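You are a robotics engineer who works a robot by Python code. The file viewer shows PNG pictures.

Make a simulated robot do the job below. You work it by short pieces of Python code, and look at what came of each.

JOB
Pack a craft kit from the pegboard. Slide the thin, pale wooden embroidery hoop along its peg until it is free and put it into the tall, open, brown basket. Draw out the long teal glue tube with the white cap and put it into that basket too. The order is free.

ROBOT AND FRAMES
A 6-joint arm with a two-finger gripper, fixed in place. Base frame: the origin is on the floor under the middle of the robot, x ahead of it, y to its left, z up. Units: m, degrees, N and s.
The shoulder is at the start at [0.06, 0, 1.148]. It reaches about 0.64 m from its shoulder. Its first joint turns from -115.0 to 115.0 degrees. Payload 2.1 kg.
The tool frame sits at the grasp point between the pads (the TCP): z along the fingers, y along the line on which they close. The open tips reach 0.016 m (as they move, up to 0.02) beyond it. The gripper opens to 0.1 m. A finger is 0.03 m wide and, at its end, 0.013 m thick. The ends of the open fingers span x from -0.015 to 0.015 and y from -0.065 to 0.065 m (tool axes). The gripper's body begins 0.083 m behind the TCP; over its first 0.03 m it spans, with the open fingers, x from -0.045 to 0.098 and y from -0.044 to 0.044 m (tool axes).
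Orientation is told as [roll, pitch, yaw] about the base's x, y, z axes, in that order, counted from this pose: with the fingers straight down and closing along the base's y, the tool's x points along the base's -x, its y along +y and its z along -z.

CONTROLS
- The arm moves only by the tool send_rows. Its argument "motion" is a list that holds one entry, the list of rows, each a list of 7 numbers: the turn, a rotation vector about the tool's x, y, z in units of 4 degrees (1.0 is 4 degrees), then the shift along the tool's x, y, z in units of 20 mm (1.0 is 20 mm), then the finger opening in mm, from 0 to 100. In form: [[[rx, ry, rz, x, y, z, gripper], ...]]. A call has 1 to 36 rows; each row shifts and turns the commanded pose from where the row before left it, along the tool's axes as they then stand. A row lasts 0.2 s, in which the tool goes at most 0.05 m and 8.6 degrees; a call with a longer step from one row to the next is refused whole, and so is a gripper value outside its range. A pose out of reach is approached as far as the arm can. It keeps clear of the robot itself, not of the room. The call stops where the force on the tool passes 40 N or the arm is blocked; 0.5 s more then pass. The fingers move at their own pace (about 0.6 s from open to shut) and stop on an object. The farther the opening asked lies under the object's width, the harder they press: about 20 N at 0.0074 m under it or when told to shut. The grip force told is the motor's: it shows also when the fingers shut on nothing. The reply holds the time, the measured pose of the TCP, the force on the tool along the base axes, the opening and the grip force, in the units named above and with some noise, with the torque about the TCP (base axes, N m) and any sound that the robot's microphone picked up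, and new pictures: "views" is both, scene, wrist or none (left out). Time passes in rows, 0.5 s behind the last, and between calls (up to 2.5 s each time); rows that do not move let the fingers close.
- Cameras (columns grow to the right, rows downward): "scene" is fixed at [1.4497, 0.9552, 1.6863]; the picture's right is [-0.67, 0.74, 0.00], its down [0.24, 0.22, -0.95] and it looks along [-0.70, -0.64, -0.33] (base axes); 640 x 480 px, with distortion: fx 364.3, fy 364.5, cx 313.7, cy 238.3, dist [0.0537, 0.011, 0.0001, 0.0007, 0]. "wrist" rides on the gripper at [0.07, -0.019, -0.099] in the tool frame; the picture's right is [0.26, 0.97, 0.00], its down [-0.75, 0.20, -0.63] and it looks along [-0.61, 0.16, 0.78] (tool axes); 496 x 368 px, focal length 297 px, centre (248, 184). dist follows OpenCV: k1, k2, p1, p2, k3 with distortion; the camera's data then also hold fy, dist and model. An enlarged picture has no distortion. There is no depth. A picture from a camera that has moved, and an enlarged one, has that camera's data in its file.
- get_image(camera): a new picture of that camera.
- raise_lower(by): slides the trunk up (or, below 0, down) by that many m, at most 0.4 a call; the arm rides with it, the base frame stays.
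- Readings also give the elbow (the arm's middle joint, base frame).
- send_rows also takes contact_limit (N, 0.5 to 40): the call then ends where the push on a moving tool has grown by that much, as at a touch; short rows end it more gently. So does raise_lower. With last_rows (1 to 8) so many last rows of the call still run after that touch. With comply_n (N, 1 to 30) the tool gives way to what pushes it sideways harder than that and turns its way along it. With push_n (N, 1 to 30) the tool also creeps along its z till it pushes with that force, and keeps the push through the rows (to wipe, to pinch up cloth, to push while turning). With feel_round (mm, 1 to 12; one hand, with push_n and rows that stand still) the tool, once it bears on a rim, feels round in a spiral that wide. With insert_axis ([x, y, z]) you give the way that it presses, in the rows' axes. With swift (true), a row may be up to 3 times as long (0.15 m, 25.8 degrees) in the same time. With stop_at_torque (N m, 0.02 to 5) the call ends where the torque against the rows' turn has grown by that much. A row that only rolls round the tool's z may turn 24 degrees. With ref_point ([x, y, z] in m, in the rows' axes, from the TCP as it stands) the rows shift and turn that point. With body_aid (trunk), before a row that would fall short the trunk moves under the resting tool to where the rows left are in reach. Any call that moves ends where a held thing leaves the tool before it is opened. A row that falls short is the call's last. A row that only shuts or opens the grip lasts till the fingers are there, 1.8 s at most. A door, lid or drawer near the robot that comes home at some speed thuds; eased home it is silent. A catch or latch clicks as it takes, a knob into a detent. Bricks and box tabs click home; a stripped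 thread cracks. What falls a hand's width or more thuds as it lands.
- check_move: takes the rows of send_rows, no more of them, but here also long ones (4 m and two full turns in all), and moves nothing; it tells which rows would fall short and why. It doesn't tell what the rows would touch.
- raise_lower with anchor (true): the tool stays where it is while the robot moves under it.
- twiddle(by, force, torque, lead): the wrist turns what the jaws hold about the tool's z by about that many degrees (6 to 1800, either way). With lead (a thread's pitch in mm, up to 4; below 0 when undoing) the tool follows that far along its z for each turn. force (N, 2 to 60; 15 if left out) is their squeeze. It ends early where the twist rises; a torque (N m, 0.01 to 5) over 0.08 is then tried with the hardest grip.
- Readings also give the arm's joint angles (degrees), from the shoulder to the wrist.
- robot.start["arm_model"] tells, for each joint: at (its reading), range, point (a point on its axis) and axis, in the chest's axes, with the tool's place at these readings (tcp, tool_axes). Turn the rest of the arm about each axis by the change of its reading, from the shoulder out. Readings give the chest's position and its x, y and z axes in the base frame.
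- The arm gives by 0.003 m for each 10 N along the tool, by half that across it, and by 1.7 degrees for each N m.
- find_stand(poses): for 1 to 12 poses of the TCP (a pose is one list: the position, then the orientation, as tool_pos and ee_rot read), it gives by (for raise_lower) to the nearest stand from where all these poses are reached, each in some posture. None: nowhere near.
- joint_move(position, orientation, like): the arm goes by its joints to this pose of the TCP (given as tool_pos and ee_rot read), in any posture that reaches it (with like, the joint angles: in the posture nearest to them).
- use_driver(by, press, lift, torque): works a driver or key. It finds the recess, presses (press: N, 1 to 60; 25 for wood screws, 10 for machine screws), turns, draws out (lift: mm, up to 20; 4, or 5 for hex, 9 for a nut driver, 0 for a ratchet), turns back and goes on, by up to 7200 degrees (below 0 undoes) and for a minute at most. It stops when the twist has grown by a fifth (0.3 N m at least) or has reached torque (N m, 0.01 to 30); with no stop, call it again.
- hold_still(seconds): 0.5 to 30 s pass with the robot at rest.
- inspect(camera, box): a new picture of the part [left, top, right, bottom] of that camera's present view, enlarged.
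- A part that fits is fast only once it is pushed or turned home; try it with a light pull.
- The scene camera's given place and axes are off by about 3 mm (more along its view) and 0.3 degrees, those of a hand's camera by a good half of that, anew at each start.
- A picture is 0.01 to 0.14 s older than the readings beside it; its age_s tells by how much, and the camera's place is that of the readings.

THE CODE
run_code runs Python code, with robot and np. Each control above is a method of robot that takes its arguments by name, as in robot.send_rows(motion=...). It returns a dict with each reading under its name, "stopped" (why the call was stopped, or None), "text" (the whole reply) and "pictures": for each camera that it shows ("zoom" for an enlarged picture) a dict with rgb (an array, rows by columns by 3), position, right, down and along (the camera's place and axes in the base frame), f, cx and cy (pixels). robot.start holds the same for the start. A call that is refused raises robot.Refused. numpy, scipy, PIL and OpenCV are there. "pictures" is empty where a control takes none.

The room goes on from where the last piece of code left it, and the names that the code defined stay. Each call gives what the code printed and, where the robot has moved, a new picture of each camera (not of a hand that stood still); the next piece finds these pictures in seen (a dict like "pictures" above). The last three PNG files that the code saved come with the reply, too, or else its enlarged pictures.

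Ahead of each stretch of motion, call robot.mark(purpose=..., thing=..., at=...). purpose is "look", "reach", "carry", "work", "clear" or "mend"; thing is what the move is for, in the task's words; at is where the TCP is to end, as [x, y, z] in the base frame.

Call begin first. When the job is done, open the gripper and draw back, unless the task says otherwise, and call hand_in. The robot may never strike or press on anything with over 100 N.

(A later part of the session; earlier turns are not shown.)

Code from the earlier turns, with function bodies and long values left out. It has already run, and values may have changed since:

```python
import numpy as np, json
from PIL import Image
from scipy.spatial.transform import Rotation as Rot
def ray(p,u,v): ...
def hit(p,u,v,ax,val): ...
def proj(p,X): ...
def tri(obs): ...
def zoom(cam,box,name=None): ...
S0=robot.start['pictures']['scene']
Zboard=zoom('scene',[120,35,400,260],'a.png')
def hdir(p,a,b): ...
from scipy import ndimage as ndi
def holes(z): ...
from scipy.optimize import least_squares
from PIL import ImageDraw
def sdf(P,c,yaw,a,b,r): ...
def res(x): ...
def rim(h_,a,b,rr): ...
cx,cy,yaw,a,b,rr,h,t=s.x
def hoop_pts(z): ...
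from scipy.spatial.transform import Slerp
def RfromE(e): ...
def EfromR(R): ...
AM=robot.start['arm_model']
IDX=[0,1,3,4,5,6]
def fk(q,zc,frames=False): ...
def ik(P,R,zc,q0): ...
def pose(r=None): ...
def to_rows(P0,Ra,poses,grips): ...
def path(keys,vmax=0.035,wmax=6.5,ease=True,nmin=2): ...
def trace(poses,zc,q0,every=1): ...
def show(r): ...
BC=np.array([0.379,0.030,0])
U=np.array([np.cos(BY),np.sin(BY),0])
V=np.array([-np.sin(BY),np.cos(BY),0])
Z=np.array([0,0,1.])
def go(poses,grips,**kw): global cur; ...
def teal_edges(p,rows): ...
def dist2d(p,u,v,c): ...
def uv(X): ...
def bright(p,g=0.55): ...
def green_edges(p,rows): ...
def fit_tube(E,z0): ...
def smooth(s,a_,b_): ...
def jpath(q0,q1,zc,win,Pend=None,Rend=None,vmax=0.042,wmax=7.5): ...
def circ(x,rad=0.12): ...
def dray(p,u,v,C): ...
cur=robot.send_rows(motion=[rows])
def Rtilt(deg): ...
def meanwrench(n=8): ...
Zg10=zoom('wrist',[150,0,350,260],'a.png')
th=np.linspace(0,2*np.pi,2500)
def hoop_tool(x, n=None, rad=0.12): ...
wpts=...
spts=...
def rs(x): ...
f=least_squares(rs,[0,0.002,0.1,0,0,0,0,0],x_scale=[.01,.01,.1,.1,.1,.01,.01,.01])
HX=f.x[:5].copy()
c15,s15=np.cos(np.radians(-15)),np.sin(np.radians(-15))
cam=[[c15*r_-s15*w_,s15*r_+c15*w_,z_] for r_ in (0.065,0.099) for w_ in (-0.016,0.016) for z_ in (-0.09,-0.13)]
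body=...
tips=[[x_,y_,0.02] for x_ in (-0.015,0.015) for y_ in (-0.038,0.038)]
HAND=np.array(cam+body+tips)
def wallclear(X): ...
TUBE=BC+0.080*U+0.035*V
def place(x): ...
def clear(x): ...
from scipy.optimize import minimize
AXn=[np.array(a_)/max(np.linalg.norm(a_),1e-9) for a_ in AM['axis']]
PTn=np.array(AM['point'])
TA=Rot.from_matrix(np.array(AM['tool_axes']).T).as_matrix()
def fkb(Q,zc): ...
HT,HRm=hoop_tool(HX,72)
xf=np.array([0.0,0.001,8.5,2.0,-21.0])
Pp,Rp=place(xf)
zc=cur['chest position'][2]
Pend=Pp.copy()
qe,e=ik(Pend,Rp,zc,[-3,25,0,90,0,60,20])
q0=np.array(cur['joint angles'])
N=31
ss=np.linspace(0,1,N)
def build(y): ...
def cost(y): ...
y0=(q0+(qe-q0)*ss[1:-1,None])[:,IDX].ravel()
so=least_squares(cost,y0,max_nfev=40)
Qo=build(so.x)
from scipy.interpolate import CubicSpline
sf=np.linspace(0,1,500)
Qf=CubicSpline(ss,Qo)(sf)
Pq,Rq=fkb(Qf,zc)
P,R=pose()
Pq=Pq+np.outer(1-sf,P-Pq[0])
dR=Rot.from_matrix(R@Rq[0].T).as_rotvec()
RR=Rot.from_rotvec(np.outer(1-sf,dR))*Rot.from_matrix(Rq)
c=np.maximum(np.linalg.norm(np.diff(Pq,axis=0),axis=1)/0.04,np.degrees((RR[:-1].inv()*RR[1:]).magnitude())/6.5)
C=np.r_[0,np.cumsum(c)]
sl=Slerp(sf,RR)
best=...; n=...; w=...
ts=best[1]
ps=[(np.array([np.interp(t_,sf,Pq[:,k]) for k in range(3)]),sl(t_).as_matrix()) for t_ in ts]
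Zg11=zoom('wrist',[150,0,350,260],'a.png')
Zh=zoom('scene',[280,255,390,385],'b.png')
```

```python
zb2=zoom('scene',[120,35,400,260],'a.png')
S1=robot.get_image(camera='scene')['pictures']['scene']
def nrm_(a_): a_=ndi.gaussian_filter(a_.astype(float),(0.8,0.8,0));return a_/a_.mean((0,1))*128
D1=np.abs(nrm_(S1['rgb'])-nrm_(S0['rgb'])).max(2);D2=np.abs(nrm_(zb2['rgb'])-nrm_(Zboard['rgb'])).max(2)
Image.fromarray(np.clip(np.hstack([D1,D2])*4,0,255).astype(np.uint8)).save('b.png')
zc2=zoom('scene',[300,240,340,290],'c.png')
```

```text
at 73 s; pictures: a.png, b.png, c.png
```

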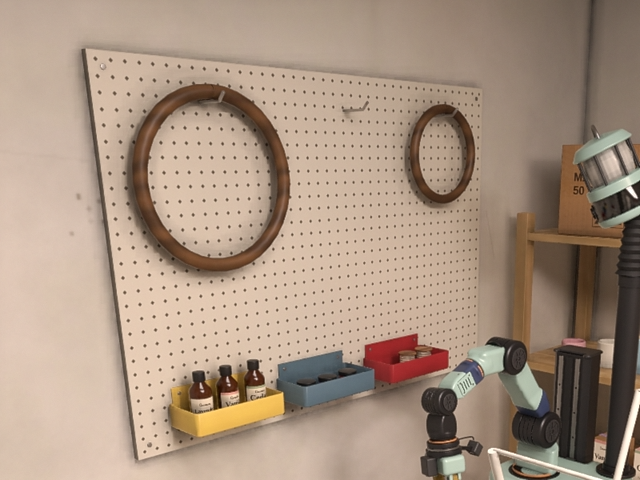

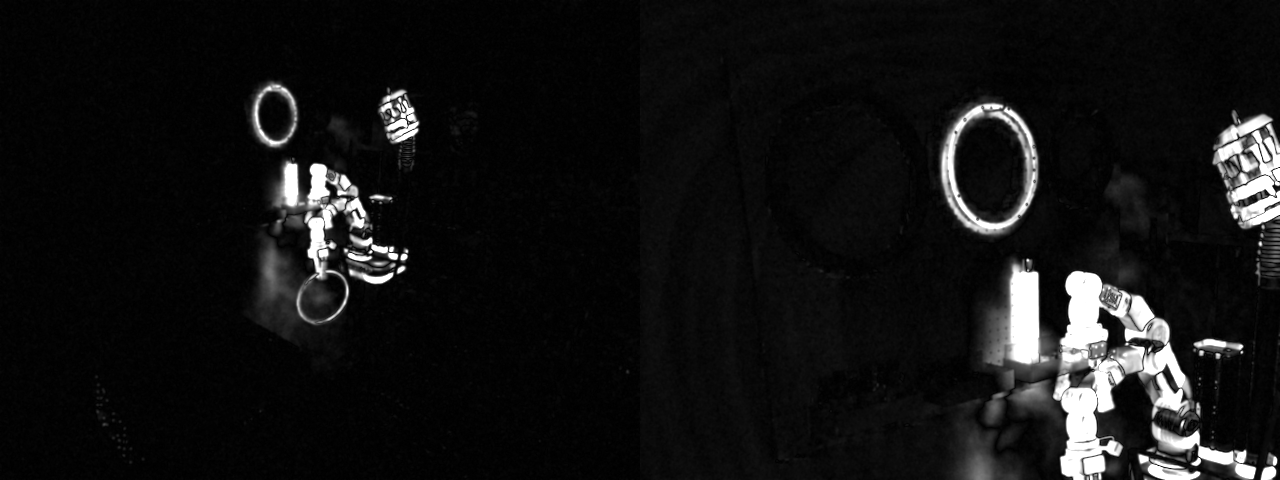

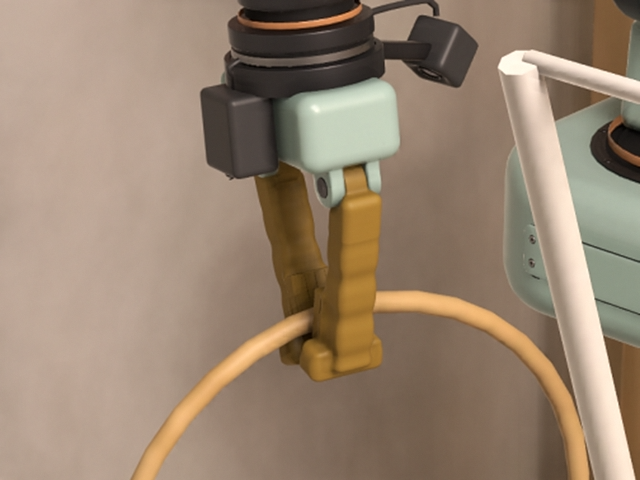

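```python
Zg12=zoom('wrist',[150,0,350,260]);Zh2=zoom('scene',[280,255,390,385])
Zt=zoom('wrist',[160,0,280,70]);Image.fromarray(bright(Zt,0.6)).save('a.png')
P,R=pose()
wpts=[(312,5),(298,60),(283,115),(271,170),(257,225),(236,280),(215,320),(197,340),(181,328),(182,172),(188,115),(196,60),(205,5)]
spts=[(240,79),(213,101),(193,135),(184,175),(191,212),(215,240),(255,250),(295,239),(330,213),(355,178),(365,135),(357,98),(333,72),(300,61)]
def rs(x):
    C=hoop_tool(x)[0]@R.T+P
    return [dray(Zg11,u,v,C) for u,v in wpts]+[0.4*dray(Zh,u,v,C+x[5:8]) for u,v in spts]+list(0.1*x[5:8])
f=least_squares(rs,[0,0.002,0.1,0,0,0,0,0],x_scale=[.01,.01,.1,.1,.1,.01,.01,.01]);print(f.x[:2].round(4),np.degrees(f.x[2:5]).round(1),f.x[5:].round(4),np.round(f.fun*1000,1))
HT,HRm=hoop_tool(f.x[:5],72);Hw=HT@R.T+P
print('centre uv',uv(Hw.mean(0)),'wall clearance',wallclear(Hw).min()-0.005,'hand',wallclear(HAND@R.T+P).min(),'normal',R@HRm[:,1],'bottom below TCP',P[2]-Hw[:,2].min()+0.005)
Image.fromarray(np.hstack([Zg11['rgb'],Zg12['rgb']])).save('b.png')
Image.fromarray((Zh['rgb']//2+Zh2['rgb']//2)).save('c.png')
```

```text
[-0.0003 -0.009 ] [7.9 2.  0.3] [-0.006   0.0019  0.0017] [ 0.7  0.1  0.5  0.1  0.5  0.2  0.3  0.3  0.5  0.8  0.2  0.1  0.6  0.1
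  0.4  0.2  0.3  0.2  0.1  0.   0.3  0.3  0.2  0.2  0.   0.3  0.  -0.6
  0.2  0.2]
centre uv [-3.400e-03 -1.000e-04  9.218e-01] wall clearance 0.016298938083109674 hand 0.016997399157988403 normal [0.36287046 0.93179663 0.00894849] bottom below TCP 0.2357942760771965
at 73 s; pictures: a.png, b.png, c.png
```

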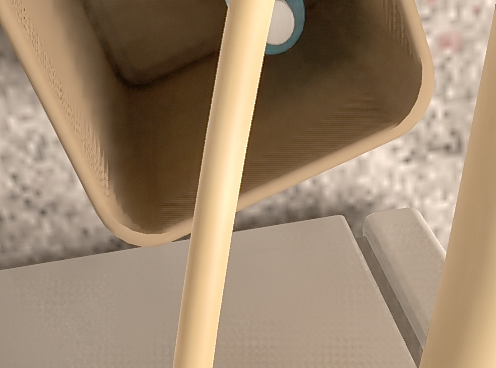

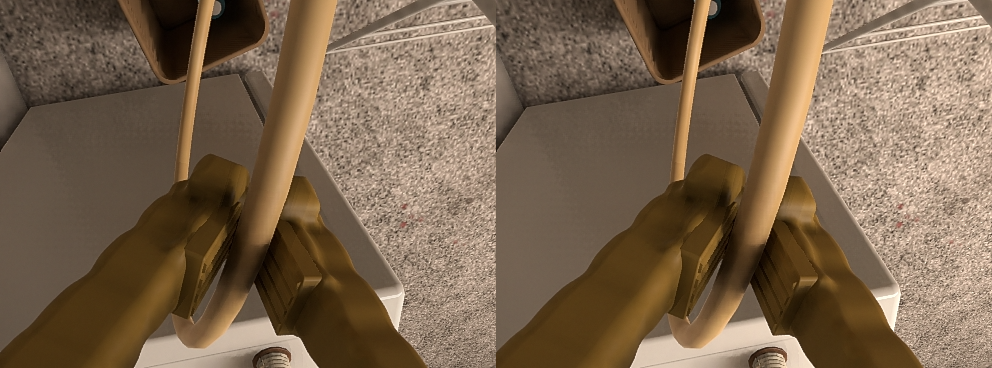

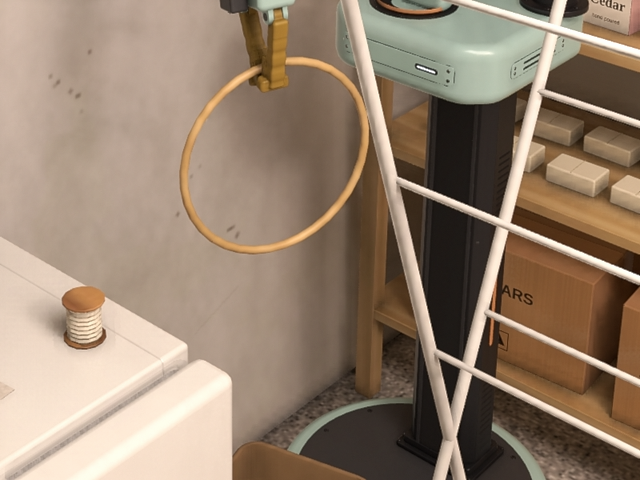

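```python
print('tube cap',uv(hit(Zt,270,22,2,0.279)))
cur=robot.raise_lower(by=-0.4);show(cur)
W6=robot.get_image(camera='wrist')['pictures']['wrist']
I=Image.fromarray(bright(W6,0.65)).resize((992,736),Image.BICUBIC);d=ImageDraw.Draw(I)
Q=rim(h,a-t,b-t,rr-t);Q=np.vstack([np.linspace(Q[i],Q[i+1],10) for i in range(len(Q)-1)])
P,R=pose();Q=np.vstack([Q,HT@R.T+P]);ok=(Q-W6['position'])@W6['along']>0.03
for q_ in proj(W6,Q[ok]): d.ellipse([2*q_[0],2*q_[1],2*q_[0]+2,2*q_[1]+2],fill=(0,255,0))
I.save('a.png')
zh=zoom('scene',[275,325,385,425],'b.png')
```

```text
tube cap [0.0731 0.0283 0.279 ]
{'stopped': None, 't': 78.8, 'tool_pos': [0.3832, 0.0258, 0.6323], 'ee_rot': [8.4, 1.9, -21.2], 'wrist_force': [-0.4, 0.3, -0.5], 'moment': [0.02, 0.0, 0.01], 'grip_width': 0.0, 'grip_force': 15.4, 'joint angles': [1.2, 25.7, 0.0, 88.6, 9.3, 64.8, 16.3], 'chest position': [0.0004, -0.0, 0.7231]}
at 79 s; pictures: scene, wrist, a.png, b.png
```

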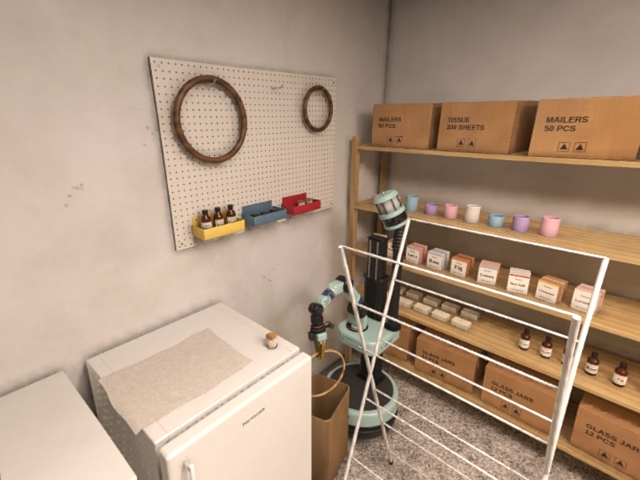

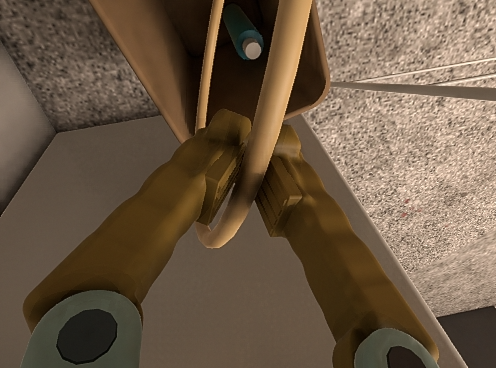

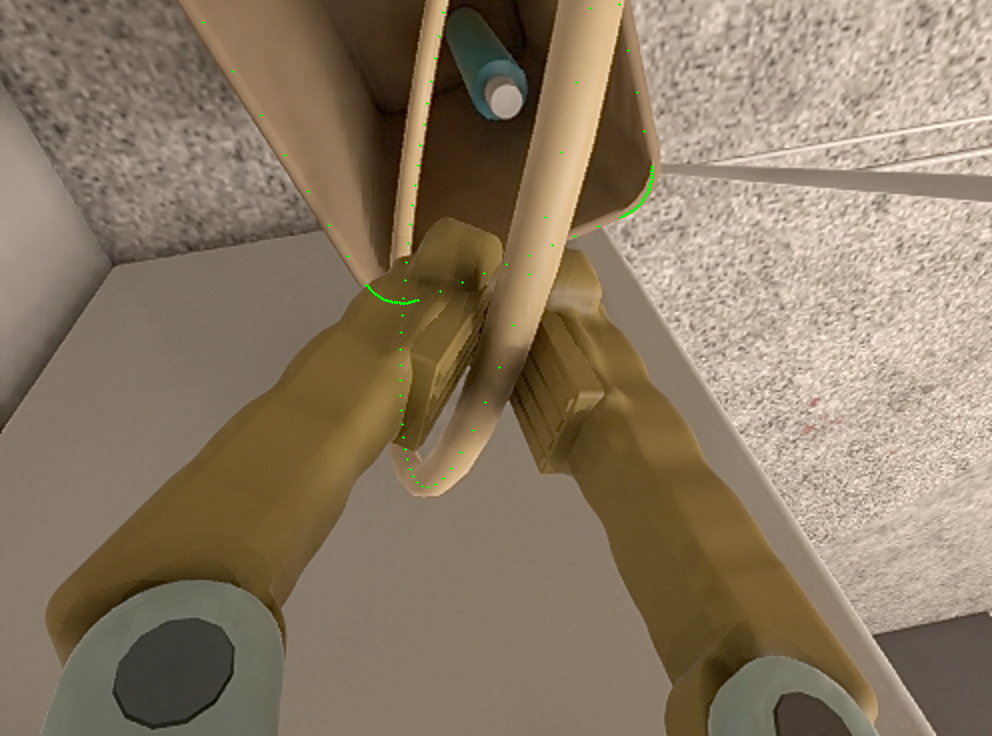

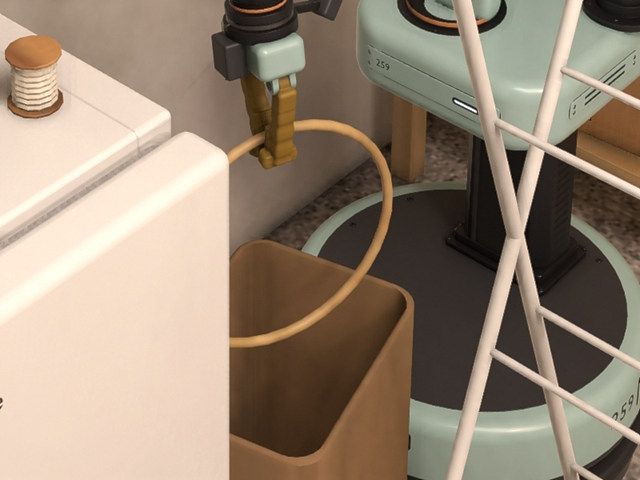

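```python
cur=robot.raise_lower(by=-0.34);show(cur)
assert cur['stopped'] is None
Za1=zoom('wrist',[150,0,350,260])
P,R=pose()
ps=path([(P,R),(np.array([P[0],P[1],0.2495]),R)],vmax=0.005,ease=False)
go(ps,0,contact_limit=4)
Za2=zoom('wrist',[150,0,350,260])
Image.fromarray(np.hstack([bright(Za1,0.7),bright(Za2,0.7)])).save('a.png')
zh=zoom('scene',[275,325,385,425],'b.png')
```

```text
{'stopped': None, 't': 83.4, 'tool_pos': [0.3839, 0.0253, 0.2933], 'ee_rot': [8.4, 1.9, -21.2], 'wrist_force': [-1.4, -0.1, -0.8], 'moment': [0.04, 0.01, 0.04], 'grip_width': 0.0, 'grip_force': 15.1, 'joint angles': [1.2, 25.8, 0.0, 88.7, 9.3, 64.7, 16.3], 'chest position': [0.0004, 0.0013, 0.384]}
{'stopped': None, 't': 85.6, 'tool_pos': [0.3828, 0.0253, 0.2501], 'ee_rot': [8.4, 2.0, -21.2], 'wrist_force': [0.0, 1.1, -0.9], 'moment': [0.01, 0.01, 0.0], 'grip_width': 0.0, 'grip_force': 15.3, 'joint angles': [1.2, 30.2, 0.0, 94.4, 10.3, 54.8, 14.3], 'chest position': [0.0004, 0.0013, 0.384]}
  > joints allow a turn about the tool's z of: [150.0, -180.0]
at 86 s; pictures: scene, wrist, a.png, b.png
```

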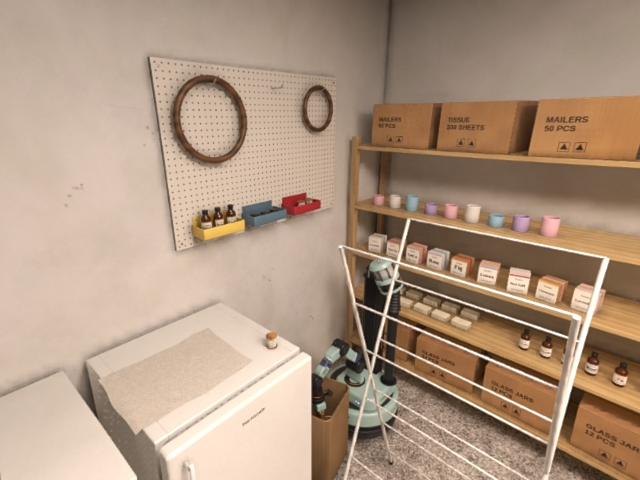

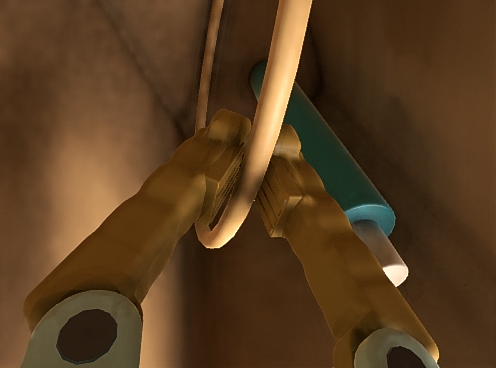

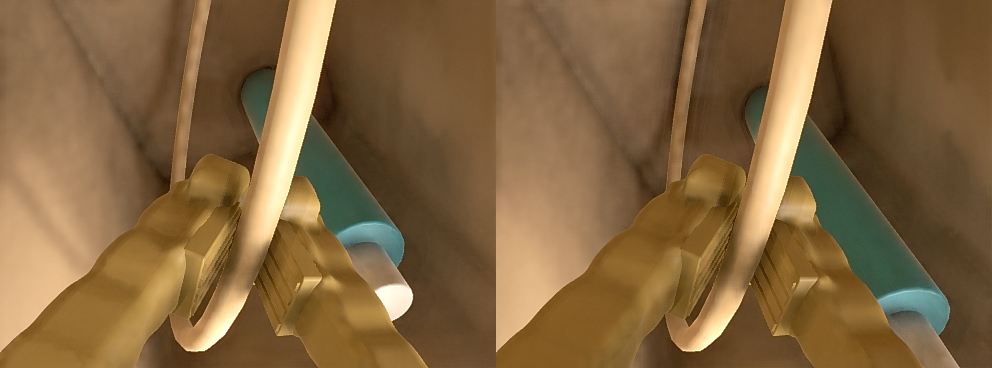

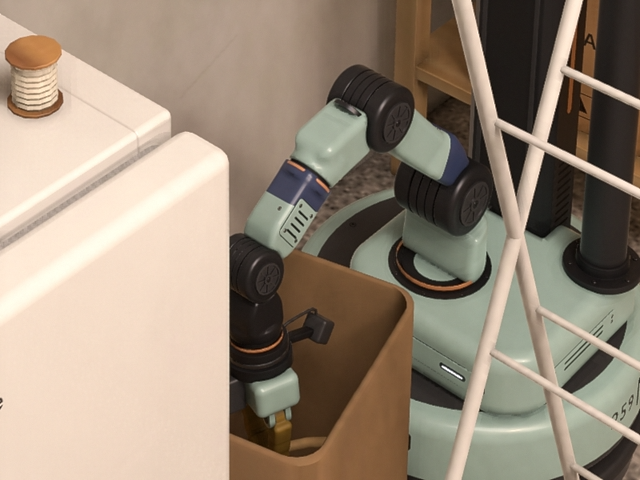

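```python
P,R=pose();nv=R@HRm[:,1];nv[2]=0;nv/=np.linalg.norm(nv)
print('hand clearance after shift',wallclear(HAND@R.T+P-0.005*nv).min())
ps=[(P+d_,R) for d_ in (-0.003*Z,-0.006*Z,-0.008*Z-0.001*nv,-0.0085*Z-0.003*nv,-0.0085*Z-0.005*nv)]
go(ps,0,contact_limit=4)
Za3=zoom('wrist',[150,0,350,260])
Image.fromarray(np.hstack([bright(Za2,0.7),bright(Za3,0.7)])).save('a.png')
```

```text
hand clearance after shift 0.011850759820035035
{'stopped': None, 't': 86.9, 'tool_pos': [0.3825, 0.0207, 0.2406], 'ee_rot': [8.2, 1.9, -21.4], 'wrist_force': [0.5, -0.6, 0.3], 'moment': [0.06, -0.02, 0.02], 'grip_width': 0.0, 'grip_force': 15.5, 'joint angles': [2.0, 30.9, 0.0, 95.9, 10.7, 52.6, 12.9], 'chest position': [0.0004, 0.0012, 0.384]}
  > joints allow a turn about the tool's z of: [160.0, -180.0]
at 87 s; pictures: scene, wrist, a.png
```

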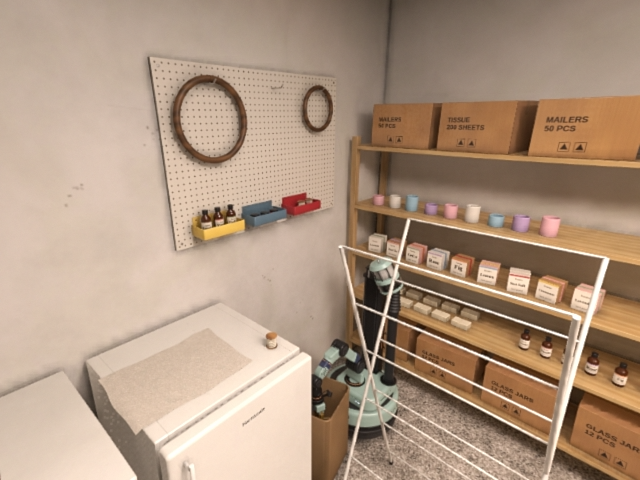

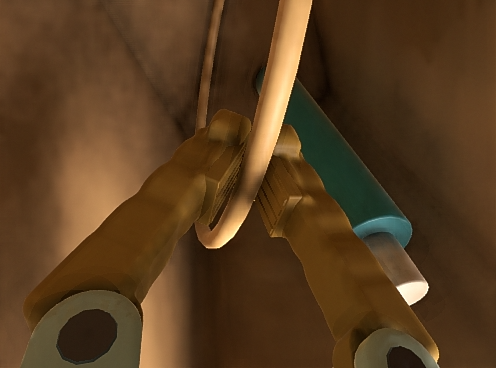

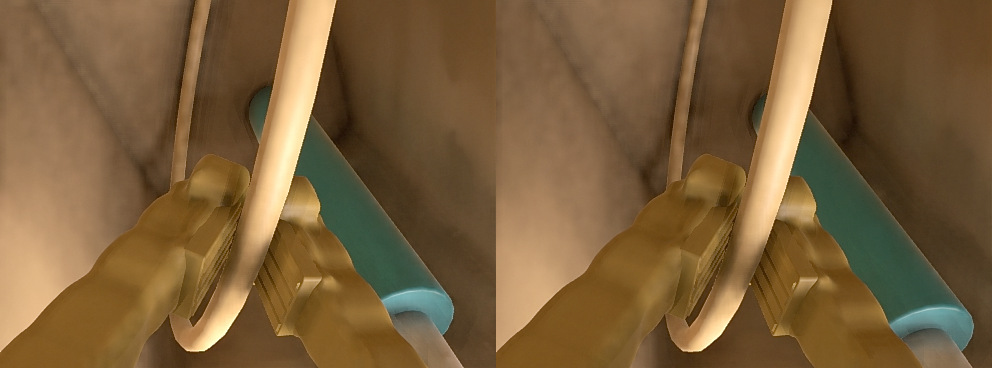

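```python
P,R=pose()
rows=to_rows(P,R,[(P-0.002*Z,R),(P-0.004*Z,R),(P-0.004*Z,R)],0)
cur=robot.send_rows(motion=[rows],contact_limit=4);show(cur)
Za4=zoom('wrist',[150,0,350,260])
robot.mark(purpose='clear',thing='pale wooden embroidery hoop',at=[0.3825,0.021,0.62])
cur=robot.send_rows(motion=[[[0,0,0,0,0,0,32]]]);show(cur)
Za5=zoom('wrist',[150,0,350,260])
Image.fromarray(np.hstack([bright(Za3,0.7),bright(Za4,0.7),bright(Za5,0.7)])).save('a.png')
```

```text
{'stopped': 'stopped in row 3: the held thing left the tool; the commanded pose is now the measured one', 't': 87.9, 'tool_pos': [0.3833, 0.0211, 0.241], 'ee_rot': [8.3, 1.7, -21.1], 'wrist_force': [-0.5, -0.6, 0.1], 'moment': [0.01, -0.02, -0.01], 'grip_width': 0.0, 'grip_force': 14.8, 'joint angles': [2.0, 31.0, 0.0, 95.9, 10.6, 52.5, 12.9], 'chest position': [0.0004, 0.0013, 0.384]}
  > joints allow a turn about the tool's z of: [160.0, -180.0]
  > stopped in row 3: the held thing left the tool; the commanded pose is now the measured one
{'stopped': None, 't': 88.6, 'tool_pos': [0.3834, 0.0211, 0.241], 'ee_rot': [8.3, 1.7, -21.1], 'wrist_force': [-0.4, -0.7, 0.5], 'moment': [0.01, 0.0, -0.03], 'grip_width': 0.0319, 'grip_force': 0.0, 'joint angles': [2.0, 31.1, 0.0, 95.9, 10.6, 52.5, 12.9], 'chest position': [0.0004, 0.0013, 0.384]}
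  > mean force: [-0.11, 0.02, -0.3]
  > joints allow a turn about the tool's z of: [160.0, -180.0]
at 89 s; pictures: scene, wrist, a.png
```

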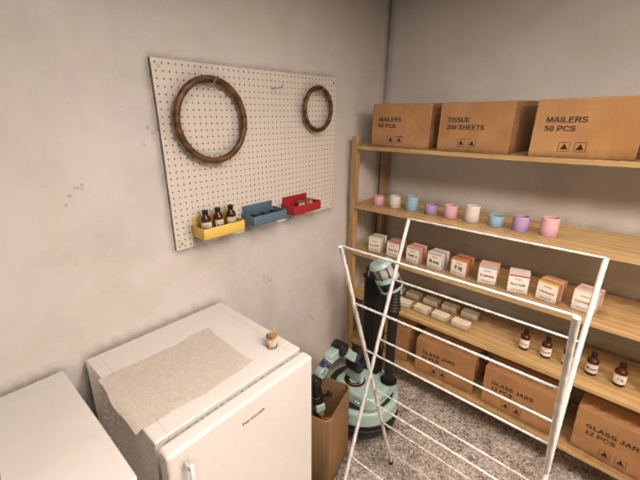

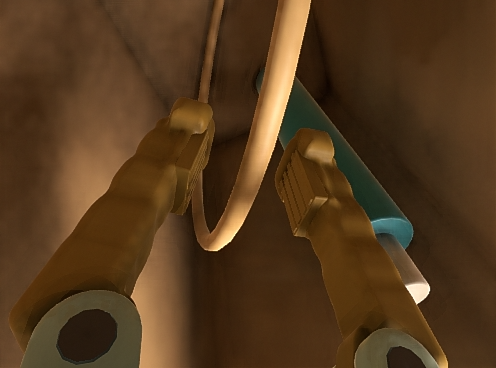

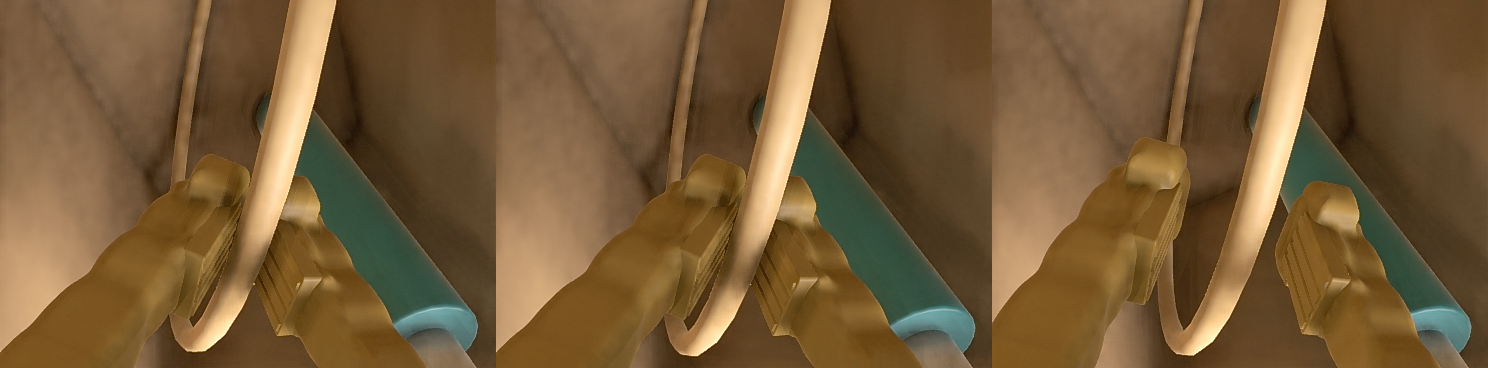

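```python
robot.mark(purpose='clear',thing='pale wooden embroidery hoop',at=[0.3834,0.021,0.58])
cur=robot.raise_lower(by=0.34);show(cur)
W7=robot.get_image(camera='wrist')['pictures']['wrist']
Image.fromarray(bright(W7,0.65)).resize((992,736),Image.BICUBIC).save('a.png')
zh=zoom('scene',[240,330,440,480],'b.png')
```

```text
{'stopped': None, 't': 93.2, 'tool_pos': [0.3817, 0.0218, 0.5789], 'ee_rot': [8.3, 1.7, -21.1], 'wrist_force': [-0.2, 0.1, -0.1], 'moment': [0.02, -0.01, 0.0], 'grip_width': 0.0319, 'grip_force': 0.1, 'joint angles': [2.0, 31.0, 0.0, 95.8, 10.6, 52.7, 13.0], 'chest position': [-0.0004, 0.0007, 0.7208]}
at 93 s; pictures: scene, wrist, a.png, b.png
```

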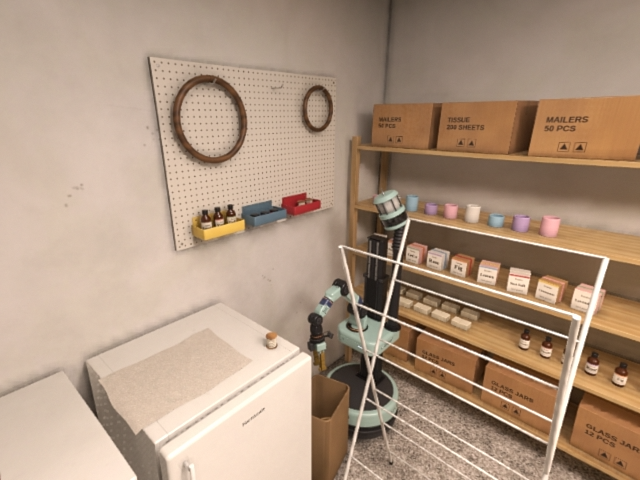

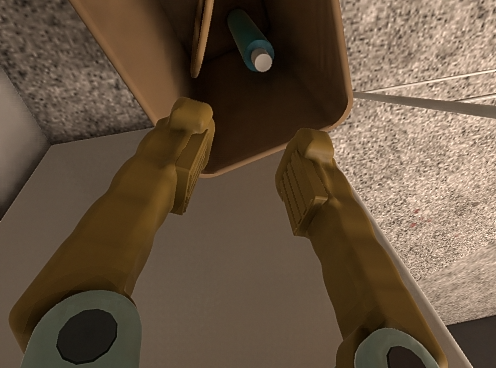

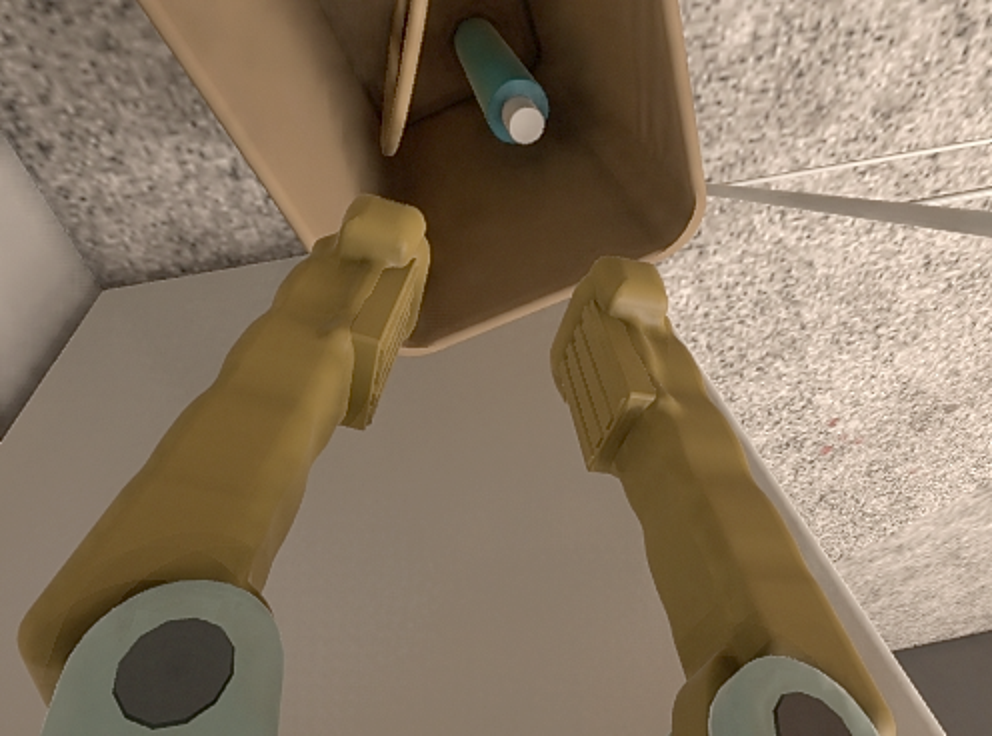

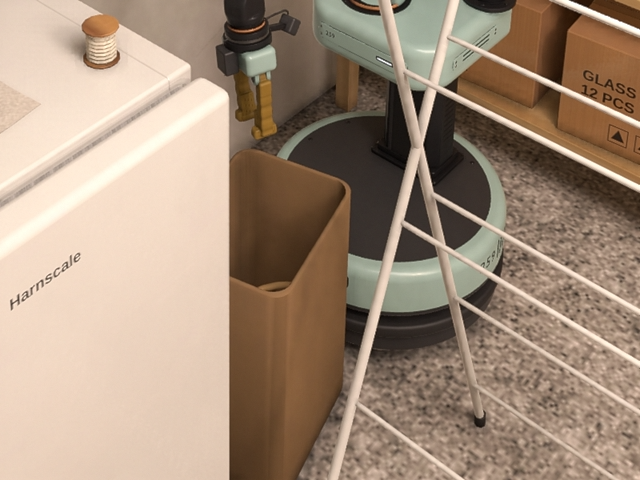

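```python
P,R=pose()
robot.mark(purpose='clear',thing='basket',at=[float(P[0]),float(P[1]),float(P[2]+0.06)])
ps=path([(P,R),(P+0.06*Z,R)],vmax=0.02)
go(ps,np.linspace(50,100,len(ps)))
Zf1=zoom('wrist',[110,0,370,190])
cur=robot.hold_still(seconds=3);show(cur)
Zf2=zoom('wrist',[110,0,370,190])
Image.fromarray(np.hstack([bright(Zf1,0.65),bright(Zf2,0.65)])).save('a.png')
S2=robot.get_image(camera='scene')['pictures']['scene']
Image.fromarray(np.clip(np.abs(nrm_(S2['rgb'])-nrm_(S0['rgb'])).max(2)*4,0,255).astype(np.uint8)).save('b.png')
```

```text
{'stopped': None, 't': 94.7, 'tool_pos': [0.3828, 0.0217, 0.6392], 'ee_rot': [8.2, 1.6, -21.4], 'wrist_force': [0.2, -0.6, 0.3], 'moment': [0.0, -0.05, 0.0], 'grip_width': 0.0998, 'grip_force': 0.1, 'joint angles': [2.0, 24.9, 0.0, 87.6, 9.0, 66.5, 15.9], 'chest position': [-0.0004, 0.0007, 0.7208]}
  > joints allow a turn about the tool's z of: [150.0, -180.0]
{'stopped': None, 't': 97.7, 'tool_pos': [0.3828, 0.0218, 0.639], 'ee_rot': [8.2, 1.6, -21.4], 'wrist_force': [0.0, 0.1, -0.3], 'moment': [0.01, 0.01, -0.01], 'grip_width': 0.0998, 'grip_force': 0.0, 'joint angles': [2.0, 25.0, 0.0, 87.5, 9.1, 66.5, 15.9], 'chest position': [-0.0004, 0.0007, 0.7208]}
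  > mean force: [0.05, -0.03, 0.04]
at 98 s; pictures: scene, wrist, a.png, b.png
```

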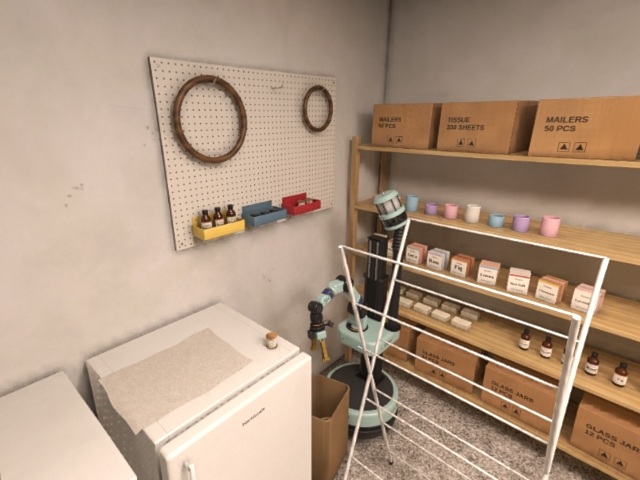

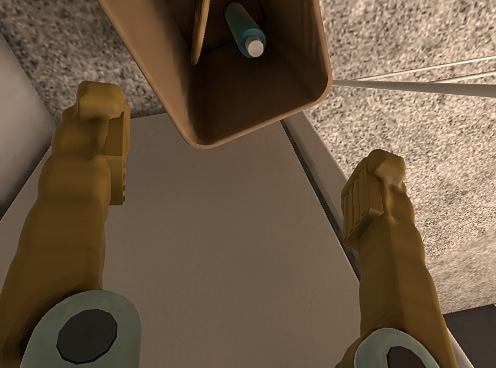

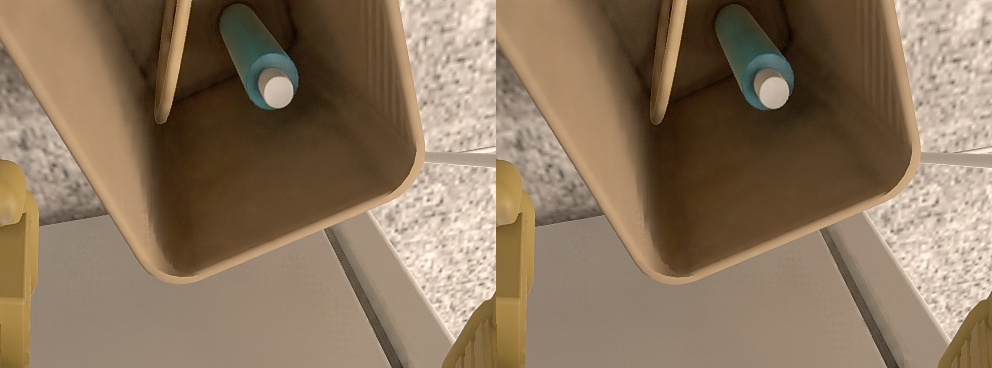

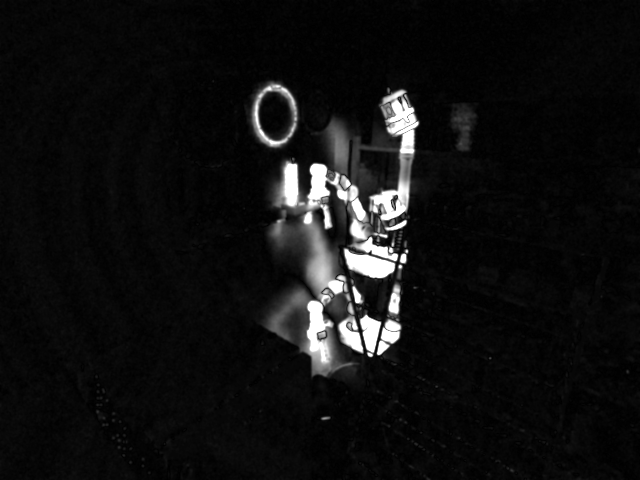

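Request:
hand_in()

```text
Handed in.
```

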